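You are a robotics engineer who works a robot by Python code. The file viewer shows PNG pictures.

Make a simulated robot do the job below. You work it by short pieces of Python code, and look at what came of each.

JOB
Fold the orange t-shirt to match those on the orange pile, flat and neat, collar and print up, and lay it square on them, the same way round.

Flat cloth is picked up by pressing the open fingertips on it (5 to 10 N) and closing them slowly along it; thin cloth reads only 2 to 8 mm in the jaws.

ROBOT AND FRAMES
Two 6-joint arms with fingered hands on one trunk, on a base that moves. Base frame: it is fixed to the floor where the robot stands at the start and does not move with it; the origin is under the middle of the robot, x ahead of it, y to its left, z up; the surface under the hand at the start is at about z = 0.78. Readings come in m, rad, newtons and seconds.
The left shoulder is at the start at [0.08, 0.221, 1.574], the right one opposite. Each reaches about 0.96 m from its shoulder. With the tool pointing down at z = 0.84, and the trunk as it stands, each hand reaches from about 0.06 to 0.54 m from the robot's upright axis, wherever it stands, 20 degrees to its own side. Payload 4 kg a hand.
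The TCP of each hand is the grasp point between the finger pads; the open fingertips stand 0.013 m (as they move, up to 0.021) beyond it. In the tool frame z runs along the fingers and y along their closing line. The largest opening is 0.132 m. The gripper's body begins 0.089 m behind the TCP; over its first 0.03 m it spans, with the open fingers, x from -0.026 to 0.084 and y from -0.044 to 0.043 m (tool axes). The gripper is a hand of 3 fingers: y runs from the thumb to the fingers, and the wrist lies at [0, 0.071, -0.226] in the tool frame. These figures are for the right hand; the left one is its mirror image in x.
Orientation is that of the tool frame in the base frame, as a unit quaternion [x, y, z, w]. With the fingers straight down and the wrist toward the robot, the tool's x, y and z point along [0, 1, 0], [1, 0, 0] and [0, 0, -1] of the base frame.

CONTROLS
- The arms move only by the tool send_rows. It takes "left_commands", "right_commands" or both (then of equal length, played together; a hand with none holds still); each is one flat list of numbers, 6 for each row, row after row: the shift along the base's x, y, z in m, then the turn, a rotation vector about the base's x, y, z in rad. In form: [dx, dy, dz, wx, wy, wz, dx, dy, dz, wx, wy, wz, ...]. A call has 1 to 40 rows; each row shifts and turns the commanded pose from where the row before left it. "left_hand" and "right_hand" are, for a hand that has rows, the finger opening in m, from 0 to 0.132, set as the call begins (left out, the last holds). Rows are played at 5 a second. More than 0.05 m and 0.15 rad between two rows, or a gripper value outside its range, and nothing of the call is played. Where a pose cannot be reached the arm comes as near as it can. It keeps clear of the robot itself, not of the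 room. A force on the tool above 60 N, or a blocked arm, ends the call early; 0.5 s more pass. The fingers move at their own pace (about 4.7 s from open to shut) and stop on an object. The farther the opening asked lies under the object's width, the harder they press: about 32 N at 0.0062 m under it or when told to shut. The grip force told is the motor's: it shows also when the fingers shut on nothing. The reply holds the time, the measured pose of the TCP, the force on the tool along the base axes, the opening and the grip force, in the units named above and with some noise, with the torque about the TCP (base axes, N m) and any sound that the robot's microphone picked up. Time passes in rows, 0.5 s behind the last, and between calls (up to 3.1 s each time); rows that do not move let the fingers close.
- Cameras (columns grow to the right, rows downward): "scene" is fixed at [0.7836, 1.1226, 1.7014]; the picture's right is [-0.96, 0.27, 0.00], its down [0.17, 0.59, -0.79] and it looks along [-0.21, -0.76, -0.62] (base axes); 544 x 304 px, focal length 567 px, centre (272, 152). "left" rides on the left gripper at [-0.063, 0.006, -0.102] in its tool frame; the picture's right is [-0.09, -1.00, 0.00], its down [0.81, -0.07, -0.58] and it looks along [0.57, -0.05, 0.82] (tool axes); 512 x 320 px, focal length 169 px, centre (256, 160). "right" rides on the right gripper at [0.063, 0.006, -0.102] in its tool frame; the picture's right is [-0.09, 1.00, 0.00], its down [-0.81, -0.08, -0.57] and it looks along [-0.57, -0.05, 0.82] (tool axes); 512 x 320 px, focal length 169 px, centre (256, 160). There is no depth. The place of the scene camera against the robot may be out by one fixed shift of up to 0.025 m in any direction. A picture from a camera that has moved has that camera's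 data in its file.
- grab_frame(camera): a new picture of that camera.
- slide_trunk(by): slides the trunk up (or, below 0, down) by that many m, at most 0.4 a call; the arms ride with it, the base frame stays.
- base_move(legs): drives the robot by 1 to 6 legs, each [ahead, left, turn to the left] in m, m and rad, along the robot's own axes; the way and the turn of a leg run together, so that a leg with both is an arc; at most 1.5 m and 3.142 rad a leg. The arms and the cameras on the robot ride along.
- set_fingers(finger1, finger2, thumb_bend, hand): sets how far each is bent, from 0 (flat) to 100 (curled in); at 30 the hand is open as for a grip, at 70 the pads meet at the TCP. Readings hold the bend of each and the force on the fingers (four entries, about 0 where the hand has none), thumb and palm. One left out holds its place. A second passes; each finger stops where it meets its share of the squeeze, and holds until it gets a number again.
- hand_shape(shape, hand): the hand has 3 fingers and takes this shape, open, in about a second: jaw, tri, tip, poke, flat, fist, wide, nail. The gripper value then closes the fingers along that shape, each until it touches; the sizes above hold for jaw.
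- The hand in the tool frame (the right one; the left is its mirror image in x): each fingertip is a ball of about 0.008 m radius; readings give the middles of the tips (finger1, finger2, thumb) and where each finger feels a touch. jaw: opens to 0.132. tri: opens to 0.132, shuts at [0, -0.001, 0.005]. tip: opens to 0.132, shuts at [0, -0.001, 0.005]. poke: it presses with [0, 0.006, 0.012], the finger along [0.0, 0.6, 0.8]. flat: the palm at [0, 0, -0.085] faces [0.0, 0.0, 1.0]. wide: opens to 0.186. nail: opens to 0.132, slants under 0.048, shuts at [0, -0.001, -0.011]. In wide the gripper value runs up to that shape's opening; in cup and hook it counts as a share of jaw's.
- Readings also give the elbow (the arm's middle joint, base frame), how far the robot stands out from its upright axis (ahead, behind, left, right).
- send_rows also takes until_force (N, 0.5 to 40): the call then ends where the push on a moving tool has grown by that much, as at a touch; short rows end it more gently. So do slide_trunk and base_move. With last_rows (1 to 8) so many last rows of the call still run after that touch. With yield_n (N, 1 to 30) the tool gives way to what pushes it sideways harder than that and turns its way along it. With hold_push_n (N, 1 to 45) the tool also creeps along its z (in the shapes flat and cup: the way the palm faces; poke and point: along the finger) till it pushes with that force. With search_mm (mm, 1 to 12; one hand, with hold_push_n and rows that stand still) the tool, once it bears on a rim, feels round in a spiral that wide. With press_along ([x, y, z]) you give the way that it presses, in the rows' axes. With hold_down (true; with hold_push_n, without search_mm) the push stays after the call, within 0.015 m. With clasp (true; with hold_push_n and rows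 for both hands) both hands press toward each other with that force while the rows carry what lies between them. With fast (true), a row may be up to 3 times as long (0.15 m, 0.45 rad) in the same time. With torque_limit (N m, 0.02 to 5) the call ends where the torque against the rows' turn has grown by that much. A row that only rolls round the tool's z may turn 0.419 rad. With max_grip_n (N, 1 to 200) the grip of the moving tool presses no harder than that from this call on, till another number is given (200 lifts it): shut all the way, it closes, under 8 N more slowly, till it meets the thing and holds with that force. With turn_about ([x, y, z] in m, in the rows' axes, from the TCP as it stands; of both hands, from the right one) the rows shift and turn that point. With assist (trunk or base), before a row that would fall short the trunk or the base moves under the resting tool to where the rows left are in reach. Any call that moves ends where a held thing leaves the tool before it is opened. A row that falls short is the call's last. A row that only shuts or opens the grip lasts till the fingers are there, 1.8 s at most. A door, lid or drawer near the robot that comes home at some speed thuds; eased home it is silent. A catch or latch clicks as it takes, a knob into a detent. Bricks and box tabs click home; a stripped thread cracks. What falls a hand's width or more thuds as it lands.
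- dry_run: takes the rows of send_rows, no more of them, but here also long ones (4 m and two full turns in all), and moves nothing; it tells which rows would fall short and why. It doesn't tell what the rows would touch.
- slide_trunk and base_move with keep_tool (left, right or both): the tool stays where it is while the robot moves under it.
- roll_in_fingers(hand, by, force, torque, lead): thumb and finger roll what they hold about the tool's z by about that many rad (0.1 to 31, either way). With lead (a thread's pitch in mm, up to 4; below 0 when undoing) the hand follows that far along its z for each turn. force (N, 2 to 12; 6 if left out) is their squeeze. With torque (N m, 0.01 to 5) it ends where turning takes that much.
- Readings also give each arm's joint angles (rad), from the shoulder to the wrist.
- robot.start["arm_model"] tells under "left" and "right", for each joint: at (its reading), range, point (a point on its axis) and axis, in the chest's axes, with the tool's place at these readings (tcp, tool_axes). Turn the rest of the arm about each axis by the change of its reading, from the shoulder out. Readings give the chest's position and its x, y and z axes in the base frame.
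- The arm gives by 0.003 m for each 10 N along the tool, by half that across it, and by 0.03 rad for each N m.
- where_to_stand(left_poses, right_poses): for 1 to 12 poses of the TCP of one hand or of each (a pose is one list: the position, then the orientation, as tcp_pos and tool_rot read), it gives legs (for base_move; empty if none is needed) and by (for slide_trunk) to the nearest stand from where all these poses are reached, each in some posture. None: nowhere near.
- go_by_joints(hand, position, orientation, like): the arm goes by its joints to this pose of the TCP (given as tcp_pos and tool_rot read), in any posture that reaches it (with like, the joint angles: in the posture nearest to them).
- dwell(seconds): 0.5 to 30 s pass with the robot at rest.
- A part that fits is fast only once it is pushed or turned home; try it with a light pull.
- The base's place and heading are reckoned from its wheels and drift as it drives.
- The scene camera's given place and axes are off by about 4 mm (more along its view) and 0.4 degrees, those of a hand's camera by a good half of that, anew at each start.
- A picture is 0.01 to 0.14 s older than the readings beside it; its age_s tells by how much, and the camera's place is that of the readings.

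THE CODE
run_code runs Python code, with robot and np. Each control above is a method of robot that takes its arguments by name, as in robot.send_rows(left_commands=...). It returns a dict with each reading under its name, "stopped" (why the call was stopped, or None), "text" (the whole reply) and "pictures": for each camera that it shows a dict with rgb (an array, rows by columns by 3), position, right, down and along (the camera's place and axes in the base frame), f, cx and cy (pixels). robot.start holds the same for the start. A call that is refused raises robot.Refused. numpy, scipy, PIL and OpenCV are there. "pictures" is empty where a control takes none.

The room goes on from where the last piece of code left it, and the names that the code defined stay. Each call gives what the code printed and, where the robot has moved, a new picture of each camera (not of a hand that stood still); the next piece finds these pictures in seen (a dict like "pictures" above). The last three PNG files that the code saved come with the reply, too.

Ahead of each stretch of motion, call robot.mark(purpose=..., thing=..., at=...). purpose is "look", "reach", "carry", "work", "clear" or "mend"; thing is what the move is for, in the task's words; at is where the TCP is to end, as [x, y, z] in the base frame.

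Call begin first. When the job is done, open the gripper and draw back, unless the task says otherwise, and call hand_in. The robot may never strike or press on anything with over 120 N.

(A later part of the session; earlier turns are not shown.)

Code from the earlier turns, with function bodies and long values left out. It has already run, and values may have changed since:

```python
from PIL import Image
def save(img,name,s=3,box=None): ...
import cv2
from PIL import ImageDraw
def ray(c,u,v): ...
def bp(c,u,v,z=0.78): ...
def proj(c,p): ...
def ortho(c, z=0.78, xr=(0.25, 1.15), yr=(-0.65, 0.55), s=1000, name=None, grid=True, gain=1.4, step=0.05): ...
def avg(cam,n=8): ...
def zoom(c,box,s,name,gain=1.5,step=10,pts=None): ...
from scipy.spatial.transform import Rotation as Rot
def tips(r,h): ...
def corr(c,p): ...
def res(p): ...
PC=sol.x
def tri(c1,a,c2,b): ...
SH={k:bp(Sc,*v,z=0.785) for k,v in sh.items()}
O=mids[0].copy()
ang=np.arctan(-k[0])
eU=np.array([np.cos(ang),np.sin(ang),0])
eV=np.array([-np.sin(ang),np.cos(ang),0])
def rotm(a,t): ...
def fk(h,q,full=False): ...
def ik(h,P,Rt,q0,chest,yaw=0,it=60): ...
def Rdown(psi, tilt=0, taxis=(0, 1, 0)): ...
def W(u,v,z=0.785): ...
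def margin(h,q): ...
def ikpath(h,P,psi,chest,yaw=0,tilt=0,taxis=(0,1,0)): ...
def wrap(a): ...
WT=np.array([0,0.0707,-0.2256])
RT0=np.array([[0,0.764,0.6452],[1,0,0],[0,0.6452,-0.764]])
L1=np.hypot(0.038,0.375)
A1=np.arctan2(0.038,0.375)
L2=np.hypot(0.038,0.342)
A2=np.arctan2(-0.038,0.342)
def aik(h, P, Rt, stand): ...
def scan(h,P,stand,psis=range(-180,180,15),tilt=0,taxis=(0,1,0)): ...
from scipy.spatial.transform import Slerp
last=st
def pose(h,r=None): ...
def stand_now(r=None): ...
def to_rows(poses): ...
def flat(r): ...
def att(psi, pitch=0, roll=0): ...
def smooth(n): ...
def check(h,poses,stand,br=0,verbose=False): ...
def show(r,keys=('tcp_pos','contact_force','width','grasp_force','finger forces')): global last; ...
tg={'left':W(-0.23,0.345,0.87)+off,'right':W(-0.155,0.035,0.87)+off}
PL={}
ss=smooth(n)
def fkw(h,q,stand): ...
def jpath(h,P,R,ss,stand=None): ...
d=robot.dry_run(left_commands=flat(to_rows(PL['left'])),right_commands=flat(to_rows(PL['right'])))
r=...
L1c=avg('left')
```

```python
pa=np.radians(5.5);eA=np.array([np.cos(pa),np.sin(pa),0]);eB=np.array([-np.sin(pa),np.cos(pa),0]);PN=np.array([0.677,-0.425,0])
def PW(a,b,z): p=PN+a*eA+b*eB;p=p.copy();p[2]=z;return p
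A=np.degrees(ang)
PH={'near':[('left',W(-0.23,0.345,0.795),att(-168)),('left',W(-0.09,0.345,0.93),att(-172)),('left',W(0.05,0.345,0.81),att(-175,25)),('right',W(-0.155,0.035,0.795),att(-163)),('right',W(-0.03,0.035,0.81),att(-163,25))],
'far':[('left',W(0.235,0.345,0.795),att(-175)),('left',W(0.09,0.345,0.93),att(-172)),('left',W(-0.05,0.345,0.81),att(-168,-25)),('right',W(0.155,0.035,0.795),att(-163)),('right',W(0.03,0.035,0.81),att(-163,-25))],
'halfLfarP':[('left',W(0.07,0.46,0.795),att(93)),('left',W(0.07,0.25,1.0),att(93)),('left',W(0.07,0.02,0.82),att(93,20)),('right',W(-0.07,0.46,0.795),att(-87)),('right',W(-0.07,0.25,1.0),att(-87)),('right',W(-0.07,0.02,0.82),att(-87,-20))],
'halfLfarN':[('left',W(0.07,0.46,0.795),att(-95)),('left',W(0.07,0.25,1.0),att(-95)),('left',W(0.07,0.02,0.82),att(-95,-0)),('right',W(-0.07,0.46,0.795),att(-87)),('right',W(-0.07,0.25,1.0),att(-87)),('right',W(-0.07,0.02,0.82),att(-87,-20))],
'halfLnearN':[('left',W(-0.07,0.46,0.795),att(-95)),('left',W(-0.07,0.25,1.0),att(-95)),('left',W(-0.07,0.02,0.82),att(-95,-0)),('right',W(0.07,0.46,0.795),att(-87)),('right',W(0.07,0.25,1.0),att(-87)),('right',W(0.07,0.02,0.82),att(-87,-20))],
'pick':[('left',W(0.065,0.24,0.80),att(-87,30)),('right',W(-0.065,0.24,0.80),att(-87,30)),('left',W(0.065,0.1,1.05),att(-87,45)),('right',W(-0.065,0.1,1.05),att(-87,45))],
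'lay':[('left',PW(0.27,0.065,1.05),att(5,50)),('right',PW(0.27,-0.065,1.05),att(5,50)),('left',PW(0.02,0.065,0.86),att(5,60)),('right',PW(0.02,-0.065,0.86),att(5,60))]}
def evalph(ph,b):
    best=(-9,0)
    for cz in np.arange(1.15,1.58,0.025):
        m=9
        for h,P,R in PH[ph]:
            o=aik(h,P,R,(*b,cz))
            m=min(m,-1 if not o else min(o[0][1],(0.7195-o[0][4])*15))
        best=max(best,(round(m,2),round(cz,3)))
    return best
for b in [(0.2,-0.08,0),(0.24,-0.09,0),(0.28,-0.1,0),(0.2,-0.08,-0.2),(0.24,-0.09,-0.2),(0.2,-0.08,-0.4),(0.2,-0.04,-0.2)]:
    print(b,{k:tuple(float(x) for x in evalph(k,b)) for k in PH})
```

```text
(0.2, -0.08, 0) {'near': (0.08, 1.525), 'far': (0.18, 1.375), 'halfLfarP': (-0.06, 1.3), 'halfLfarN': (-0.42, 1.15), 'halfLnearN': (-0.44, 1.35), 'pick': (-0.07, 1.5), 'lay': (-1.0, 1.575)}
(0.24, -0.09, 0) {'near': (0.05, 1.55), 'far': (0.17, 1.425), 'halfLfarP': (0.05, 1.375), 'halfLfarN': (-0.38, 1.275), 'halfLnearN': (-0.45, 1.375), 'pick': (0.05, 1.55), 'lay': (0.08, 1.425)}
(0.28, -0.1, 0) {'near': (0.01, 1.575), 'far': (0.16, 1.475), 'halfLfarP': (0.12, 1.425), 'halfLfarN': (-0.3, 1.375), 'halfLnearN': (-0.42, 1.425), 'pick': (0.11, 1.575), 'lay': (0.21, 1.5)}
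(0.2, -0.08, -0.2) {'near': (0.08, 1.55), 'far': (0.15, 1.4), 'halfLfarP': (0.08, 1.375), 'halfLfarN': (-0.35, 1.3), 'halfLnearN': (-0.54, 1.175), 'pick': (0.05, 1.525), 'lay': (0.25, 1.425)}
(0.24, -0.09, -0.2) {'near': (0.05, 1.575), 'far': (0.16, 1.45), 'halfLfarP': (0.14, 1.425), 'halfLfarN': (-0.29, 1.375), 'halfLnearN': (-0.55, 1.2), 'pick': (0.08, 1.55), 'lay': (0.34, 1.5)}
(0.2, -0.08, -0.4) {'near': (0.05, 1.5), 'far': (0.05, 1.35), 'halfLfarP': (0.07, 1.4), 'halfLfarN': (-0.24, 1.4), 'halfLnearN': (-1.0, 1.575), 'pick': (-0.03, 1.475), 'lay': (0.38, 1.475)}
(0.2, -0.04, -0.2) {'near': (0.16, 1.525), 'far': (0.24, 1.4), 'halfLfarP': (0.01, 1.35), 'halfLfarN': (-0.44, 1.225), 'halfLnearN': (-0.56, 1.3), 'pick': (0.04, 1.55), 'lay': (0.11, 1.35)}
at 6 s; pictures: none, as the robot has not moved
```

```python
b=(0.22,-0.06,-0.2)
for ph in ('near','far','halfLfarP','pick','lay'):
    print(ph)
    for h,P,R in PH[ph]:
        s=''
        for cz in (1.3,1.35,1.4,1.45,1.5,1.55):
            o=aik(h,P,R,(*b,cz)); s+='   X  ' if not o else f'{o[0][1]:6.2f}'
        o=aik(h,P,R,(*b,1.4))
        print('  ',h[0],P,s,np.round(o[0][0],2) if o else None, round(o[0][4],3) if o else None)
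```

```text
near
   l [0.4886 0.0362 0.795 ]   0.11  0.25  0.40  0.53  0.58  0.65 [-0.83 -0.65  0.    2.16 -0.68 -1.31 -1.79] 0.405
   l [0.6283 0.0447 0.93  ]   0.00  0.09  0.20  0.32  0.45  0.60 [-0.27 -0.32  0.    2.37 -0.38 -1.45 -2.6 ] 0.342
   l [0.7681 0.0532 0.81  ]   0.12  0.13  0.14  0.15  0.16  0.18 [ 0.01  0.22  0.    1.47 -0.07 -1.43 -2.86] 0.583
   r [ 0.5823 -0.2687  0.795 ]   0.15  0.18  0.22  0.27  0.32  0.40 [-0.2  -0.34  0.    1.98  0.23 -0.98  2.78] 0.458
   r [ 0.7071 -0.2611  0.81  ]   0.07  0.07  0.08  0.09  0.10  0.12 [-0.28  0.27  0.    1.4   0.06 -1.41  2.92] 0.598
far
   l [0.9527 0.0645 0.795 ]   0.13  0.16  0.20  0.26   X     X   [ 0.04  0.47  0.    1.02 -0.22 -0.82 -2.8 ] 0.662
   l [0.808  0.0557 0.93  ]   0.14  0.17  0.21  0.24  0.28  0.33 [-0.05  0.12  0.    1.93 -0.25 -1.39 -2.8 ] 0.472
   l [0.6682 0.0471 0.81  ]   0.32  0.46  0.62  0.74  0.79  0.86 [-0.46 -0.45  0.    1.95 -1.07 -0.91 -1.84] 0.466
   r [ 0.8917 -0.2498  0.795 ]   0.16  0.19  0.24  0.35   X     X   [-0.23  0.56  0.    0.88  0.24 -0.77  2.76] 0.682
   r [ 0.767  -0.2574  0.81  ]   0.32  0.42  0.56  0.77  1.13  0.95 [-0.16 -0.06  0.    1.63  0.63 -0.54  2.44] 0.547
halfLfarP
   l [0.781  0.1692 0.795 ]   0.06  0.17  0.28  0.40  0.52  0.68 [ 0.42  0.16  0.    1.47  0.7  -1.73  1.49] 0.582
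   l [ 0.7938 -0.0404  1.    ]  -0.05  0.05  0.14  0.25  0.36  0.47 [-0.05  0.33  0.    1.86  0.7  -1.86  2.2 ] 0.49
   l [ 0.8078 -0.27    0.82  ]   0.57  0.68  0.42   X     X     X   [-0.54  0.85  0.    0.46  0.28 -1.07  2.26] 0.716
   r [0.6413 0.1607 0.795 ]   0.68  0.79  0.88  0.76   X     X   [-0.98  0.47  0.    1.03  0.58 -1.07  2.12] 0.661
   r [ 0.6541 -0.0489  1.    ]  -0.05  0.04  0.15  0.25  0.36  0.48 [-0.6   0.27  0.    1.94  0.69 -1.86  2.24] 0.468
   r [ 0.6681 -0.2785  0.82  ]  -0.03  0.04  0.11  0.19  0.29  0.41 [ 0.11  0.15  0.    1.45  1.03 -1.9   1.41] 0.588
pick
   l [ 0.7894 -0.0507  0.8   ]   0.02  0.16  0.30  0.45  0.61  0.71 [-0.11  0.22  0.    1.43 -0.17 -1.71 -1.22] 0.592
   r [ 0.6597 -0.0586  0.8   ]   0.20  0.34  0.48  0.64  0.81  0.48 [-0.82  0.29  0.    1.33  0.15 -1.52  2.13] 0.612
   l [ 0.798  -0.1904  1.05  ]  -0.40 -0.29 -0.17 -0.04  0.08  0.22 [-0.27  0.47  0.    1.75  0.09 -2.18 -1.  ] 0.519
   r [ 0.6682 -0.1983  1.05  ]  -0.56 -0.44 -0.31 -0.18 -0.05  0.09 [-0.66  0.36  0.    1.93 -0.11 -2.32  1.91] 0.472
lay
   l [ 0.9395 -0.3344  1.05  ]   0.15  0.24  0.36  0.50   X     X   [-0.61  0.98  0.    0.77 -0.13 -1.65  0.88] 0.693
   r [ 0.952  -0.4638  1.05  ]  -0.05  0.05  0.15  0.27  0.40  0.55 [ 0.12  0.7   0.    1.31  0.07 -1.85 -0.38] 0.615
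   l [ 0.6907 -0.3584  0.86  ]   0.28  0.42  0.56  0.73   X     X   [-1.03  0.48  0.    1.05 -0.34 -1.45  1.34] 0.659
   r [ 0.7031 -0.4878  0.86  ]   0.27  0.41  0.55  0.70  0.84  1.00 [ 0.44 -0.07  0.    1.78  0.23 -1.45 -0.73] 0.511
at 6 s; pictures: none, as the robot has not moved
```

```python
robot.mark(purpose='reach',thing='orange t-shirt, near sleeve and hem corner',at=[0.53,-0.03,0.89])
r=show(robot.base_move(legs=[[0.228,-0.035,-0.198]]))
if not r['stopped']:
    r=show(robot.slide_trunk(by=-0.174))
print(r['text'])
```

```text
t 8.4 stopped: None | base [0.2245, -0.0564, -0.193] chest [0.2254, -0.0576, 1.574]
   left tcp_pos=[0.5327, -0.0315, 1.0644] contact_force=[-0.6, 0.2, 0.1] width=0.0462 grasp_force=0.1 finger forces=[0.0, 0.0, 0.1, 0.0, 0.0, 0.0]
   right tcp_pos=[0.5647, -0.3482, 1.0642] contact_force=[-0.2, -0.2, -0.3] width=0.0453 grasp_force=0.0 finger forces=[0.0, 0.0, 0.0, 0.0, 0.1, 0.0]
t 11.2 stopped: None | base [0.2243, -0.0563, -0.193] chest [0.223, -0.0565, 1.4004]
   left tcp_pos=[0.5313, -0.0308, 0.8911] contact_force=[-0.7, 0.2, 0.4] width=0.0462 grasp_force=0.0 finger forces=[0.0, 0.1, 0.0, 0.0, 0.1, 0.0]
   right tcp_pos=[0.5634, -0.3475, 0.8911] contact_force=[-0.1, -0.4, -0.2] width=0.0453 grasp_force=0.0 finger forces=[0.0, 0.0, 0.0, 0.0, 0.0, 0.0]
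clock: 11.2
left_tcp_pos: [0.5313, -0.0308, 0.8911]
left_tool_rot: [0.73, -0.683, 0.002, 0.002]
left_contact_force: [-0.7, 0.2, 0.4]
left_wrist_torque: [-0.03, -0.1, 0.01]
left_width: 0.0462
left_grasp_force: 0.0
left_shape: jaw
left_bend: [56.0, 56.0, 56.0]
left_finger forces: [0.0, 0.1, 0.0, 0.0, 0.1, 0.0]
left_fingertips: [[-0.0124, 0.0313, 0.005], [0.0116, 0.0297, 0.0052], [0.0003, -0.0319, 0.0035]]
left_joint angles: [-0.798, -0.433, 0.0, 2.327, -0.593, -1.515, -2.162]
left_elbow: [0.277, 0.247, 1.044]
right_tcp_pos: [0.5634, -0.3475, 0.8911]
right_tool_rot: [0.73, -0.684, -0.001, 0.001]
right_contact_force: [-0.1, -0.4, -0.2]
right_wrist_torque: [0.07, -0.01, 0.04]
right_width: 0.0453
right_grasp_force: 0.0
right_shape: jaw
right_bend: [56.0, 56.0, 56.0]
right_finger forces: [0.0, 0.0, 0.0, 0.0, 0.0, 0.0]
right_fingertips: [[0.0117, 0.0302, 0.0053], [-0.0113, 0.0308, 0.005], [-0.0007, -0.032, 0.0031]]
right_joint angles: [0.068, -0.342, 0.0, 2.267, 0.218, -1.264, 2.819]
right_elbow: [0.171, -0.265, 1.035]
trunk travel left (down, up): [-0.653, 0.187]
robot x, y, heading: [0.2243, -0.0563, -0.193]
stands out: [0.46, 0.29, 0.39, 0.31]
chest position: [0.223, -0.0565, 1.4004]
chest axes: [[0.9809, -0.1944, -0.0007], [0.1944, 0.9809, 0.0], [0.0006, -0.0002, 1.0]]
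at 11 s; pictures: scene, right, left
```

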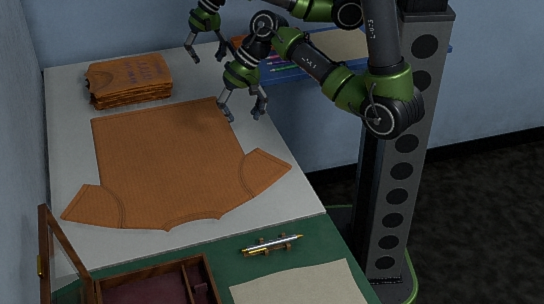

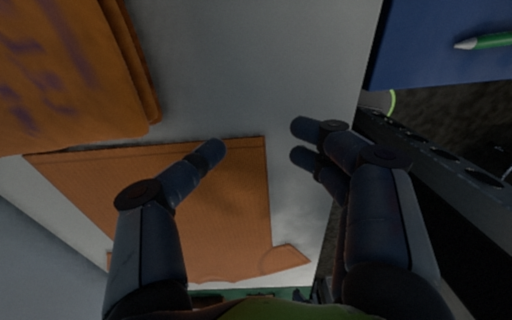

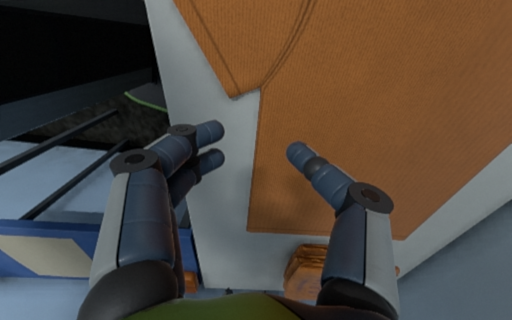

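```python
L2c=avg('left');R2c=avg('right');S2=corr(avg('scene'),PC)
OUT=['hemN','pitN','slvNlo','slvNtip','shN','colN','neck','colF','shF','slvFtip','slvFlo','pitF','hemF']
def ortho2(c,name,z=0.785,xr=(0.38,1.02),yr=(-0.55,0.28),s=1500,gain=1.4,polys=(),pts=(),step=0.05):
    ortho(c,z=z,xr=xr,yr=yr,s=s,name=name,gain=gain,step=step)
    I=Image.open(name);d=ImageDraw.Draw(I)
    f=lambda p:((yr[1]-p[1])*s,(xr[1]-p[0])*s)
    for pl in polys: d.line([f(p) for p in list(pl)+[pl[0]]],fill=(0,255,255),width=1)
    for p in pts:
        x,y=f(p);d.ellipse([x-3,y-3,x+3,y+3],fill=(0,255,0))
    I.save(name)
ortho2(L2c,'a.png',polys=[[SH[k] for k in OUT]])
ortho2(R2c,'b.png',polys=[[SH[k] for k in OUT]],gain=2)
zoom(S2,(170,0,300,130),8,'c.png',pts=np.r_[tips(last,'left'),tips(last,'right')])
```

```text
at 11 s; pictures: a.png, b.png, c.png
```

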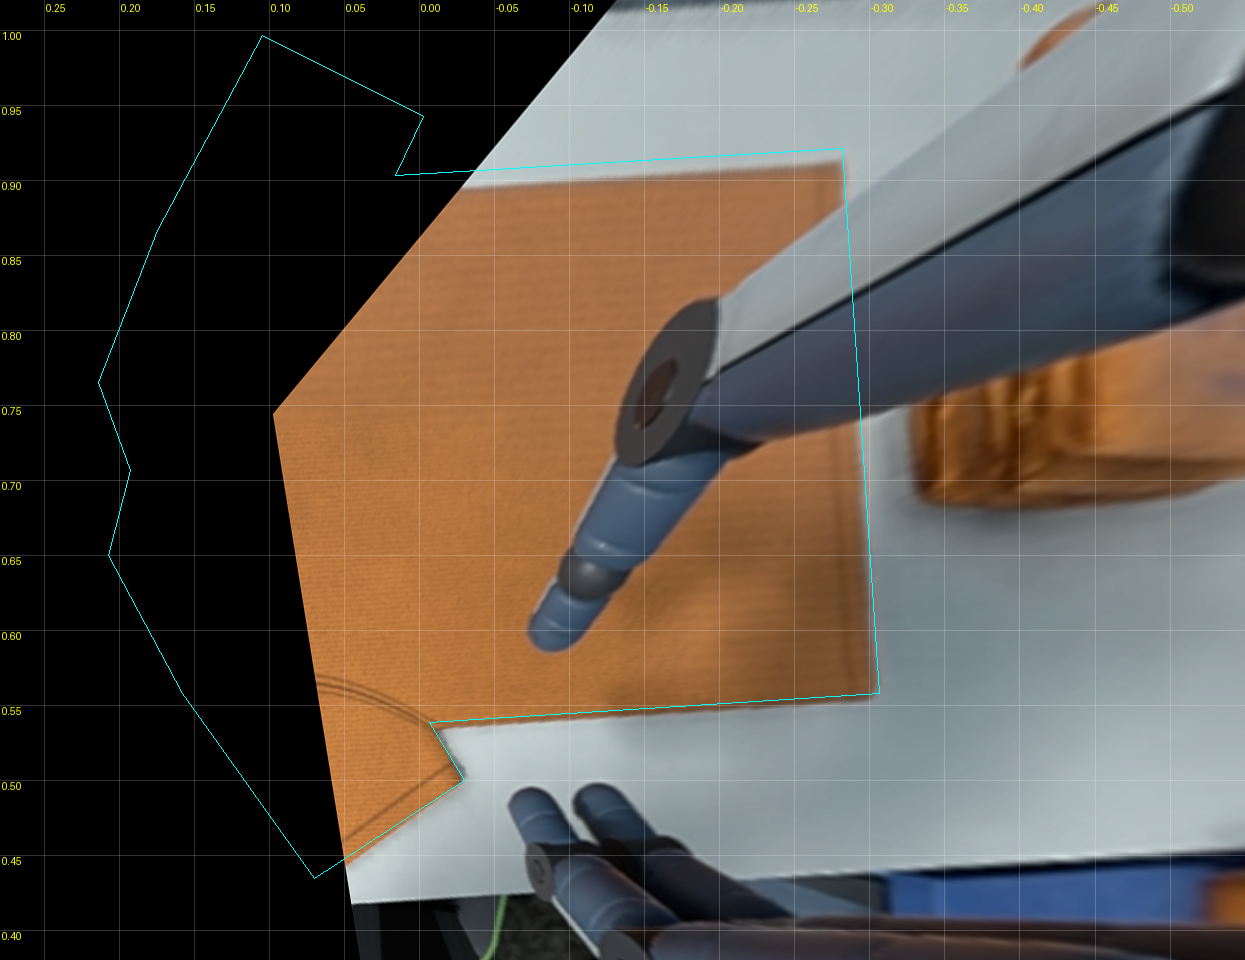

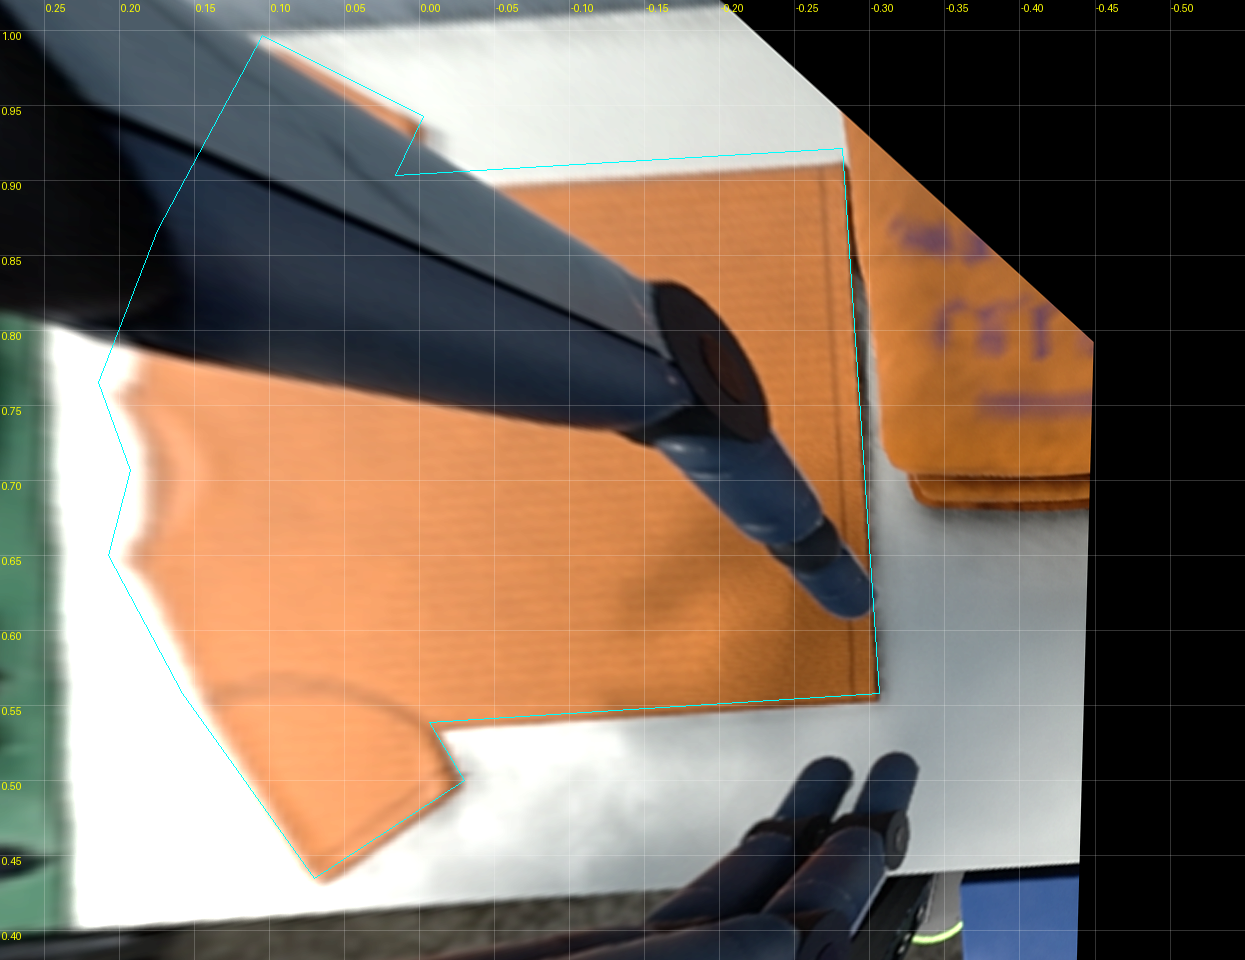

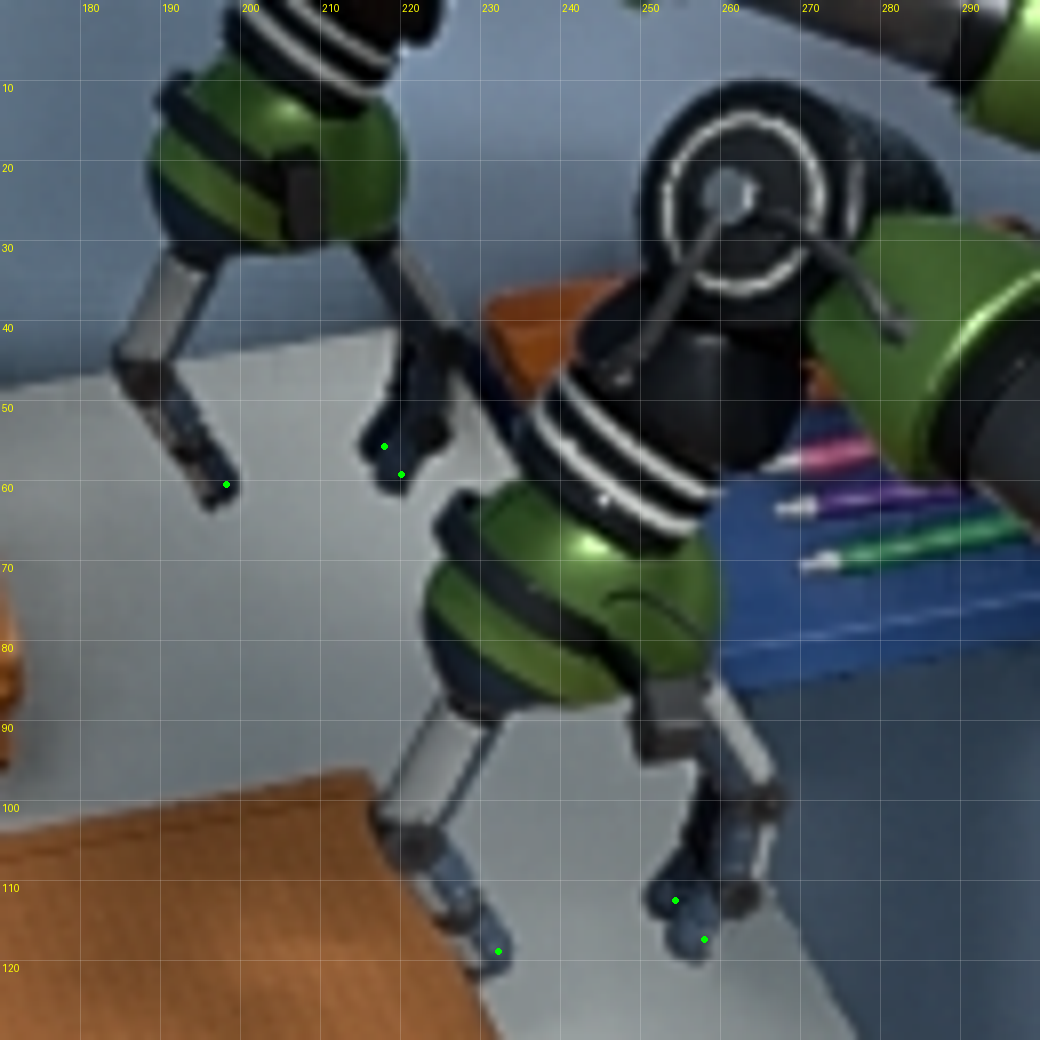

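```python
O=O+np.array([-0.003,-0.001,0])
def UV(p): p=np.asarray(p); return np.stack([(p-O)@eU,(p-O)@eV],-1)
def interp(h,P,R,ss,lift=0,zpow=1):
    p0,Ra=pose(h); sl=Slerp([0,1],Rot.from_matrix([Ra,R])); out=[]
    for s in ss:
        p=p0+(np.array(P)-p0)*s; p[2]=p0[2]+(P[2]-p0[2])*s**zpow+lift*np.sin(np.pi*s)
        out.append((p,sl(min(1,max(0,s))).as_matrix()))
    return out
def play(PL,dry=False,**kw):
    a={h+'_commands':flat(to_rows(PL[h])) for h in PL}
    if dry:
        print(robot.dry_run(**a)['text']); return
    return show(robot.send_rows(**a,**kw))
def dirv(psi): return np.array([np.cos(np.radians(psi)),np.sin(np.radians(psi)),0])
cuffN=np.array([-0.2227,0.2787])+0.58*(np.array([-0.2821,0.3827])-np.array([-0.2227,0.2787]))
fL=cuffN+0.007*np.array([0.868,0.496]); gL=0.042; psiL=-163
fR=np.array([-0.1825+0.004,0.028]); gR=0.038; psiR=-160
TLp=W(*fL,0.809)-dirv(psiL)*(gL/2+0.008); TRp=W(*fR,0.809)-dirv(psiR)*(gR/2+0.008)
print(TLp,UV(TLp),TRp,UV(TRp))
ss=smooth(8)
PL={'left':interp('left',TLp,att(psiL,1.5),ss,zpow=1.5),'right':interp('right',TRp,att(psiR,1.7),ss,zpow=1.5)}
for h in PL: check(h,PL[h],stand_now())
robot.mark(purpose='reach',thing='orange t-shirt, near sleeve and hem corner',at=[float(TLp[0]),float(TLp[1]),0.796])
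r=play(PL,left_hand=gL,right_hand=gR)
print(UV(tips(r,'left')),UV(tips(r,'right')),tips(r,'left')[:,2],tips(r,'right')[:,2])
```

```text
[0.4924 0.0399 0.809 ] [-0.2229  0.3493] [ 0.5817 -0.2689  0.809 ] [-0.1526  0.0357]
left margins 0.24 0.23 0.23 0.24 0.26 0.28 0.31 0.34 0.37 | max step 0.06 | max D 0.394 | min elbow z 1.04
right margins 0.21 0.21 0.21 0.22 0.23 0.25 0.26 0.27 0.28 | max step 0.05 | max D 0.446 | min elbow z 1.03
t 13.4 stopped: None | base [0.2243, -0.0563, -0.193] chest [0.2229, -0.0561, 1.4003]
   left tcp_pos=[0.4919, 0.0403, 0.8092] contact_force=[0.1, -0.6, 0.1] width=0.0419 grasp_force=0.0 finger forces=[0.0, 0.0, 0.0, 0.1, 0.0, 0.0]
   right tcp_pos=[0.5813, -0.2682, 0.809] contact_force=[0.4, -0.6, 0.5] width=0.0386 grasp_force=0.0 finger forces=[0.0, 0.0, 0.1, 0.0, 0.0, 0.0]
[[-0.2549  0.3548]
 [-0.2481  0.3305]
 [-0.1953  0.3566]] [[-0.1759  0.0168]
 [-0.1826  0.0402]
 [-0.1255  0.0441]] [0.8051 0.8039 0.805 ] [0.8045 0.8043 0.8048]
at 13 s; pictures: scene, right, left
```

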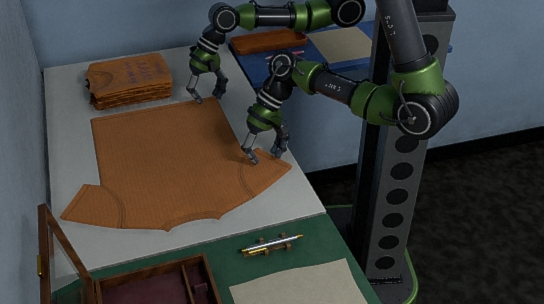

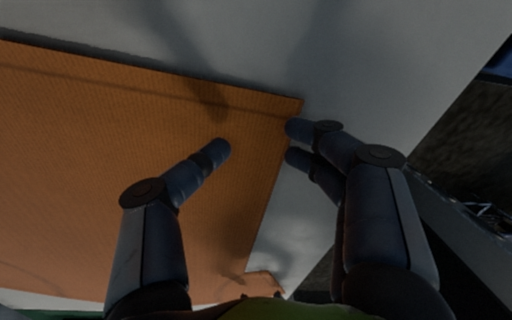

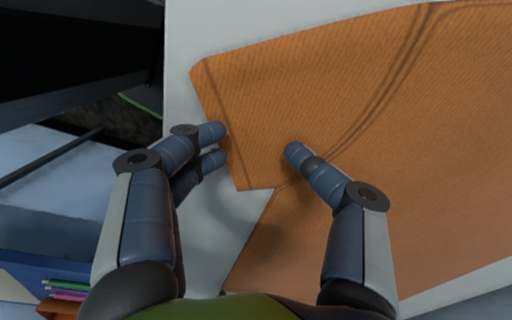

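```python
L3c=avg('left',4);R3c=avg('right',4)
def foot(h,z=0.782): 
    t=tips(last,h).copy();t[:,2]=z;return t
zoom(L3c,(160,40,380,220),5,'a.png',pts=foot('left'),step=0,gain=1.3)
zoom(R3c,(160,60,380,220),5,'b.png',pts=foot('right'),step=0,gain=2)
```

```text
at 13 s; pictures: a.png, b.png
```

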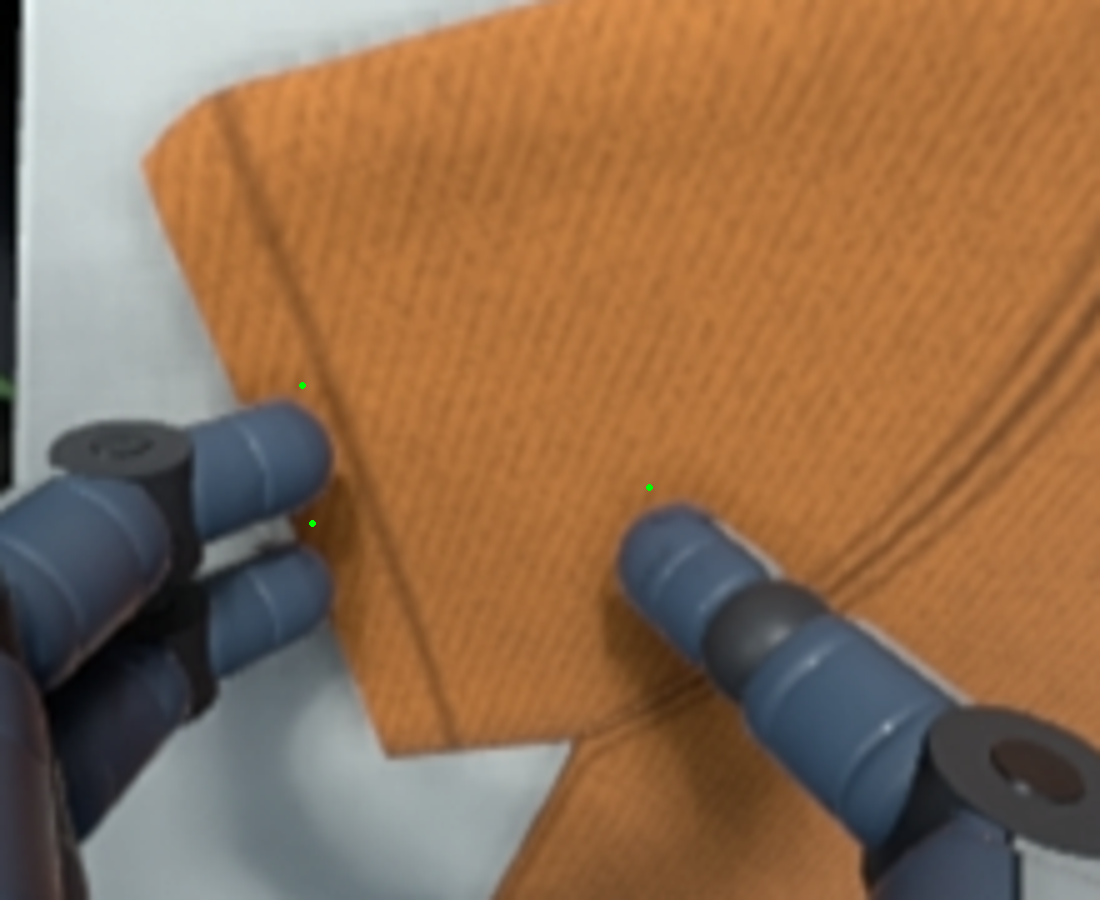

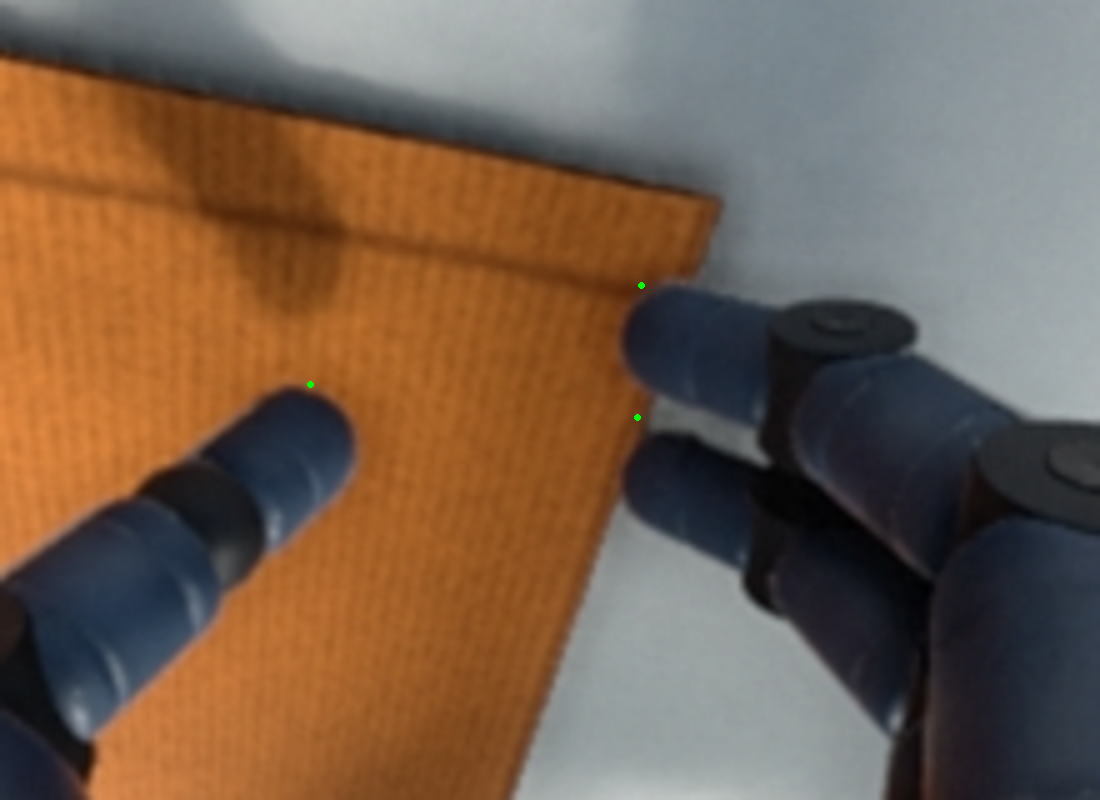

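```python
rows=[[0,0,-0.004,0,0,0]]*2+[[0]*6]*5
r=show(robot.send_rows(left_commands=flat(rows),right_commands=flat(rows),hold_push_n=7))
print(r['text'])
```

```text
t 15.5 stopped: None | base [0.2243, -0.0563, -0.193] chest [0.2218, -0.0558, 1.4004]
   left tcp_pos=[0.4919, 0.0403, 0.7962] contact_force=[0.0, 0.5, 7.0] width=0.0414 grasp_force=0.1 finger forces=[0.0, 0.0, 0.0, 0.0, 0.0, 0.0]
   right tcp_pos=[0.5813, -0.2685, 0.795] contact_force=[-0.2, -0.2, 8.4] width=0.0377 grasp_force=0.1 finger forces=[0.1, 0.0, 0.0, 0.0, 0.7, 0.0]
clock: 15.5
left_tcp_pos: [0.4919, 0.0403, 0.7962]
left_tool_rot: [0.803, -0.596, -0.006, 0.008]
left_contact_force: [0.0, 0.5, 7.0]
left_mean force: [-0.02, 0.98, 6.22]
left_wrist_torque: [0.05, -0.18, 0.02]
left_width: 0.0414
left_grasp_force: 0.1
left_shape: jaw
left_bend: [57.0, 57.0, 58.0]
left_finger forces: [0.0, 0.0, 0.0, 0.0, 0.0, 0.0]
left_fingertips: [[-0.0122, 0.0294, 0.0049], [0.013, 0.0283, 0.006], [-0.0002, -0.029, 0.0035]]
left_joint angles: [-0.775, -0.628, 0.0, 2.159, -0.661, -1.349, -1.787]
left_elbow: [0.236, 0.301, 1.075]
right_tcp_pos: [0.5813, -0.2685, 0.795]
right_tool_rot: [0.819, -0.574, -0.005, 0.008]
right_contact_force: [-0.2, -0.2, 8.4]
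right_mean force: [0.08, -0.54, 6.11]
right_wrist_torque: [0.1, -0.13, 0.02]
right_width: 0.0377
right_grasp_force: 0.1
right_shape: jaw
right_bend: [58.0, 59.0, 59.0]
right_finger forces: [0.1, 0.0, 0.0, 0.0, 0.7, 0.0]
right_fingertips: [[0.0122, 0.0275, 0.0053], [-0.0122, 0.0272, 0.0054], [0.0004, -0.0286, 0.0034]]
right_touch: [-, -, [-0.0001, -0.0294, 0.0151]]
right_joint angles: [-0.185, -0.321, 0.0, 1.972, 0.26, -1.018, 2.717]
right_elbow: [0.175, -0.288, 1.033]
left joints allow a turn about the tool's z of: [0.698, -0.873]
right joints allow a turn about the tool's z of: [0.175, -1.571]
trunk travel left (down, up): [-0.653, 0.187]
robot x, y, heading: [0.2243, -0.0563, -0.193]
stands out: [0.46, 0.29, 0.43, 0.3]
chest position: [0.2218, -0.0558, 1.4004]
chest axes: [[0.9809, -0.1944, 0.0004], [0.1944, 0.9809, -0.0003], [-0.0003, 0.0004, 1.0]]
at 15 s; pictures: scene, right, left
```

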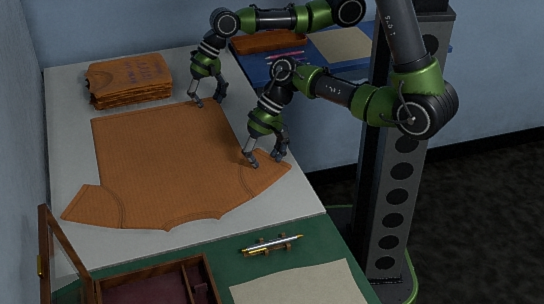

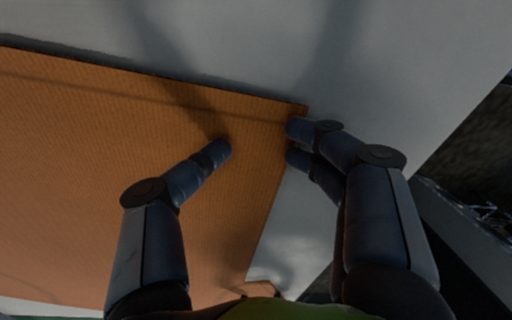

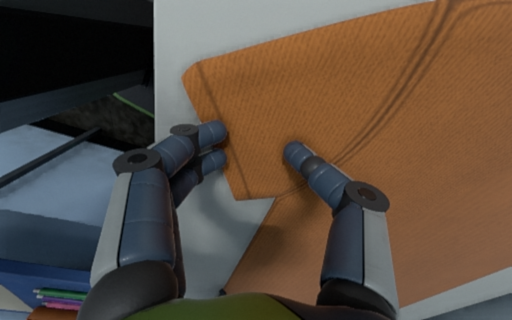

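```python
robot.mark(purpose='work',thing='orange t-shirt, fold the near side in',at=[float(x) for x in W(0.03,0.35,0.81)])
def closerows(d,n=7,still=3): return [list(d/n)+[0,0,0]]*n+[[0]*6]*still
r=show(robot.send_rows(left_commands=flat(closerows(-dirv(psiL)*0.018)),right_commands=flat(closerows(-dirv(psiR)*0.016)),left_hand=0,right_hand=0,hold_push_n=7))
print(r['text'])
L4c=avg('left',4);R4c=avg('right',4)
zoom(L4c,(150,30,380,230),5,'a.png',step=0,gain=1.3)
zoom(R4c,(150,50,380,230),5,'b.png',step=0,gain=2)
```

```text
t 18.1 stopped: None | base [0.2243, -0.0563, -0.193] chest [0.222, -0.056, 1.4003]
   left tcp_pos=[0.5097, 0.0457, 0.7963] contact_force=[-0.7, -0.5, 7.8] width=0.0 grasp_force=32.1 finger forces=[0.0, 0.0, 0.0, 0.1, 0.0, 0.0]
   right tcp_pos=[0.5955, -0.2629, 0.7946] contact_force=[-1.0, -0.1, 5.2] width=0.0 grasp_force=32.0 finger forces=[0.0, 0.1, 0.0, 0.0, 0.1, 0.0]
clock: 18.1
left_tcp_pos: [0.5097, 0.0457, 0.7963]
left_tool_rot: [0.803, -0.596, -0.008, 0.009]
left_contact_force: [-0.7, -0.5, 7.8]
left_mean force: [-0.99, -0.9, 9.47]
left_wrist_torque: [0.0, -0.04, 0.01]
left_width: 0.0
left_grasp_force: 32.1
left_shape: jaw
left_bend: [71.0, 71.0, 70.0]
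left_finger forces: [0.0, 0.0, 0.0, 0.1, 0.0, 0.0]
left_fingertips: [[-0.0124, 0.0036, 0.0055], [0.0117, 0.0052, 0.0058], [0.0, -0.0085, 0.0042]]
left_joint angles: [-0.654, -0.609, 0.0, 2.152, -0.634, -1.288, -1.895]
left_elbow: [0.222, 0.283, 1.071]
right_tcp_pos: [0.5955, -0.2629, 0.7946]
right_tool_rot: [0.819, -0.574, -0.007, 0.011]
right_contact_force: [-1.0, -0.1, 5.2]
right_mean force: [-1.59, -0.71, 7.93]
right_wrist_torque: [0.03, -0.08, 0.01]
right_width: 0.0
right_grasp_force: 32.0
right_shape: jaw
right_bend: [72.0, 71.0, 69.0]
right_finger forces: [0.0, 0.1, 0.0, 0.0, 0.1, 0.0]
right_fingertips: [[0.012, 0.0036, 0.0049], [-0.0112, 0.0052, 0.0047], [-0.0001, -0.0094, 0.0033]]
right_joint angles: [-0.208, -0.279, 0.0, 1.939, 0.241, -1.028, 2.747]
right_elbow: [0.191, -0.289, 1.03]
left joints allow a turn about the tool's z of: [0.698, -1.047]
right joints allow a turn about the tool's z of: [0.175, -1.571]
trunk travel left (down, up): [-0.653, 0.187]
robot x, y, heading: [0.2243, -0.0563, -0.193]
stands out: [0.46, 0.29, 0.41, 0.31]
chest position: [0.222, -0.056, 1.4003]
chest axes: [[0.9809, -0.1943, 0.0002], [0.1943, 0.9809, -0.0002], [-0.0001, 0.0002, 1.0]]
at 18 s; pictures: scene, right, left, a.png, b.png
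```

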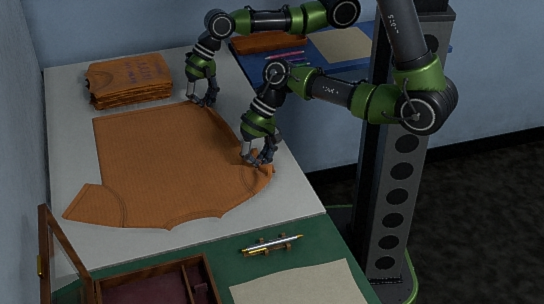

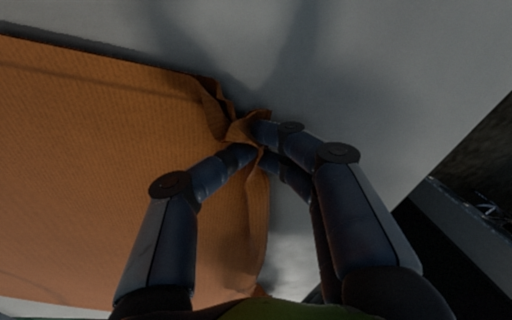

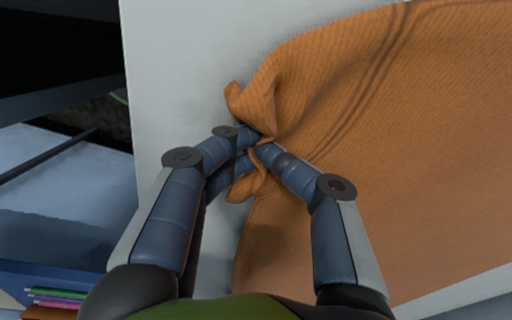

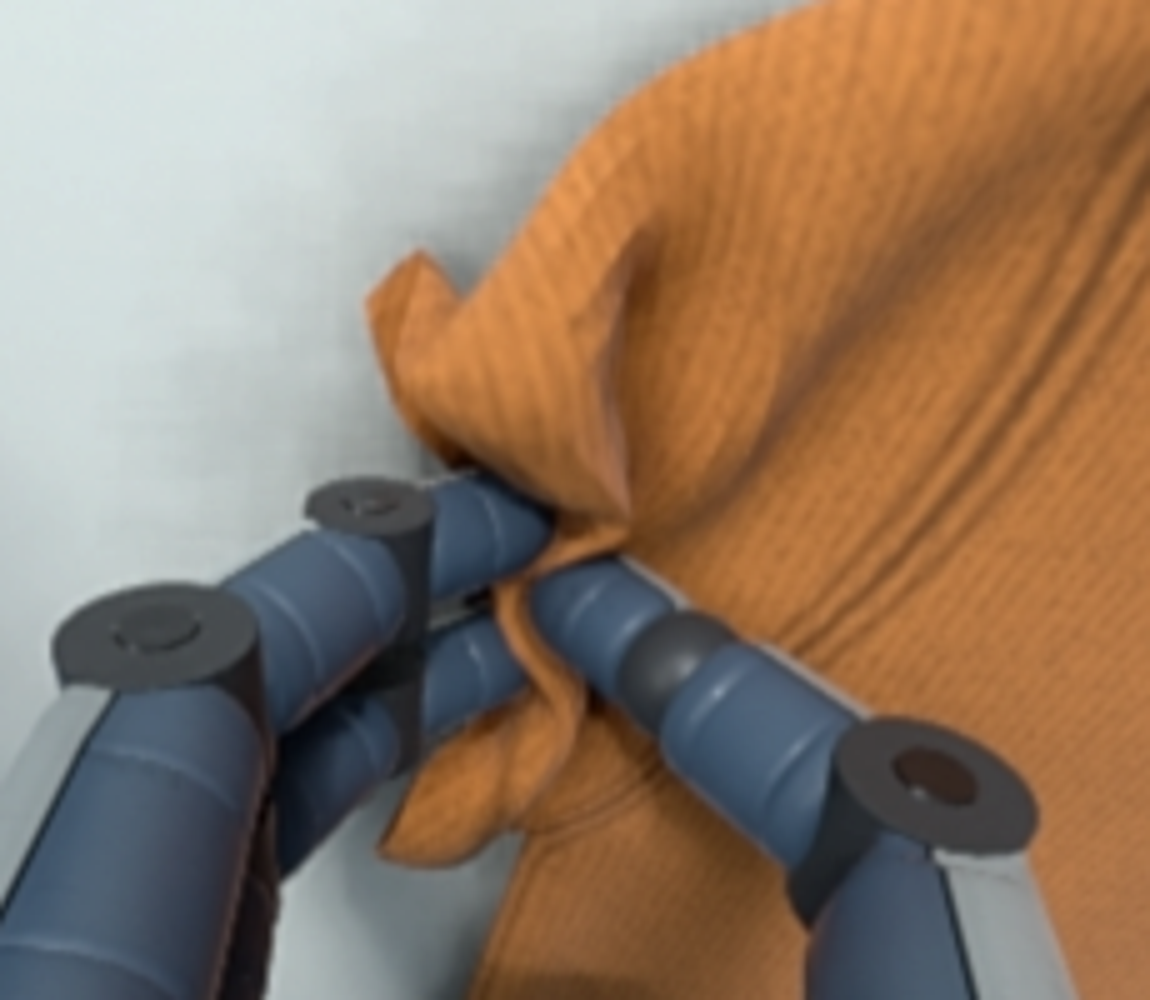

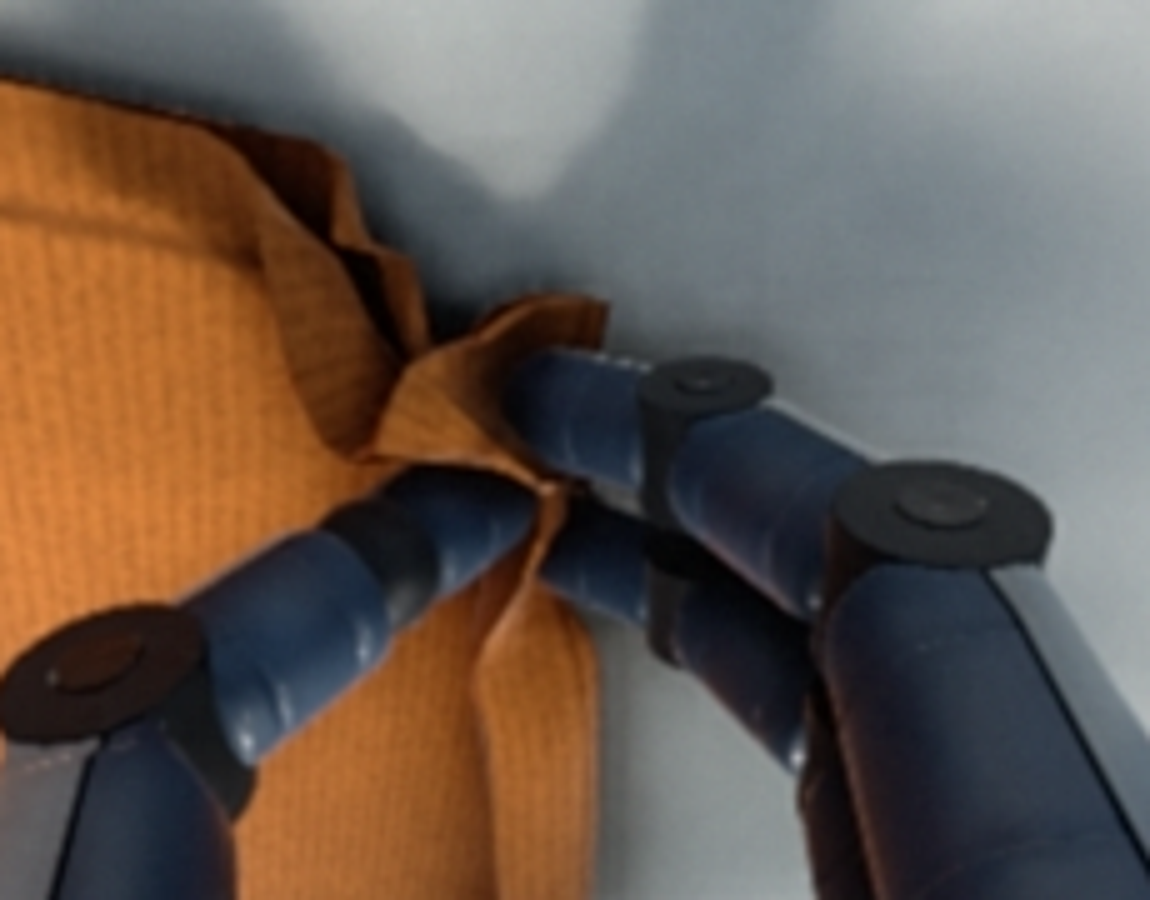

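```python
PC2=PC.copy(); PC2[:3]+=np.array([-0.003,-0.001,0])
def scene(n=6): return corr(avg('scene',n),PC2)
SHUV={k:np.array([(SH[k]-(O+np.array([0.003,0.001,0])))@eU,(SH[k]-(O+np.array([0.003,0.001,0])))@eV]) for k in SH}
def orthoUV(c,name,z=0.785,ur=(-0.32,0.32),vr=(-0.28,0.56),s=1500,gain=1.5,step=0.05,outline=True,lines=(),pts=()):
    Wd=int((vr[1]-vr[0])*s);H=int((ur[1]-ur[0])*s)
    U,V=np.meshgrid(ur[1]-np.arange(H)/s,vr[1]-np.arange(Wd)/s,indexing='ij')
    p=O+U[...,None]*eU+V[...,None]*eV;p[...,2]=z
    uv=proj(c,p).astype(np.float32);uv[(p-c['position'])@c['along']<0.01]=-100
    im=cv2.remap(c['rgb'],uv[...,0]-0.5,uv[...,1]-0.5,cv2.INTER_CUBIC)
    I=Image.fromarray(np.clip(im*float(gain),0,255).astype(np.uint8));d=ImageDraw.Draw(I,'RGBA')
    f=lambda u,v:((vr[1]-v)*s,(ur[1]-u)*s)
    for u in np.arange(np.ceil(ur[0]/step)*step,ur[1],step):
        d.line([f(u,vr[0]),f(u,vr[1])],fill=(255,255,255,50));d.text((2,f(u,0)[1]),f'{u:.2f}',fill=(255,255,0))
    for v in np.arange(np.ceil(vr[0]/step)*step,vr[1],step):
        d.line([f(ur[0],v),f(ur[1],v)],fill=(255,255,255,50));d.text((f(0,v)[0]+1,2),f'{v:.2f}',fill=(255,255,0))
    if outline: d.line([f(*SHUV[k]) for k in OUT+OUT[:1]],fill=(0,255,255,160))
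    for l in lines: d.line([f(*p_) for p_ in l],fill=(0,255,0,200))
    for p_ in pts:
        x,y=f(*p_);d.ellipse([x-3,y-3,x+3,y+3],fill=(0,255,0))
    I.save(name)
S4=scene();orthoUV(S4,'a.png')
print(UV(last['left_tcp_pos']),UV(last['right_tcp_pos']))
```

```text
[-0.2053  0.354 ] [-0.1384  0.0408]
at 18 s; pictures: a.png
```

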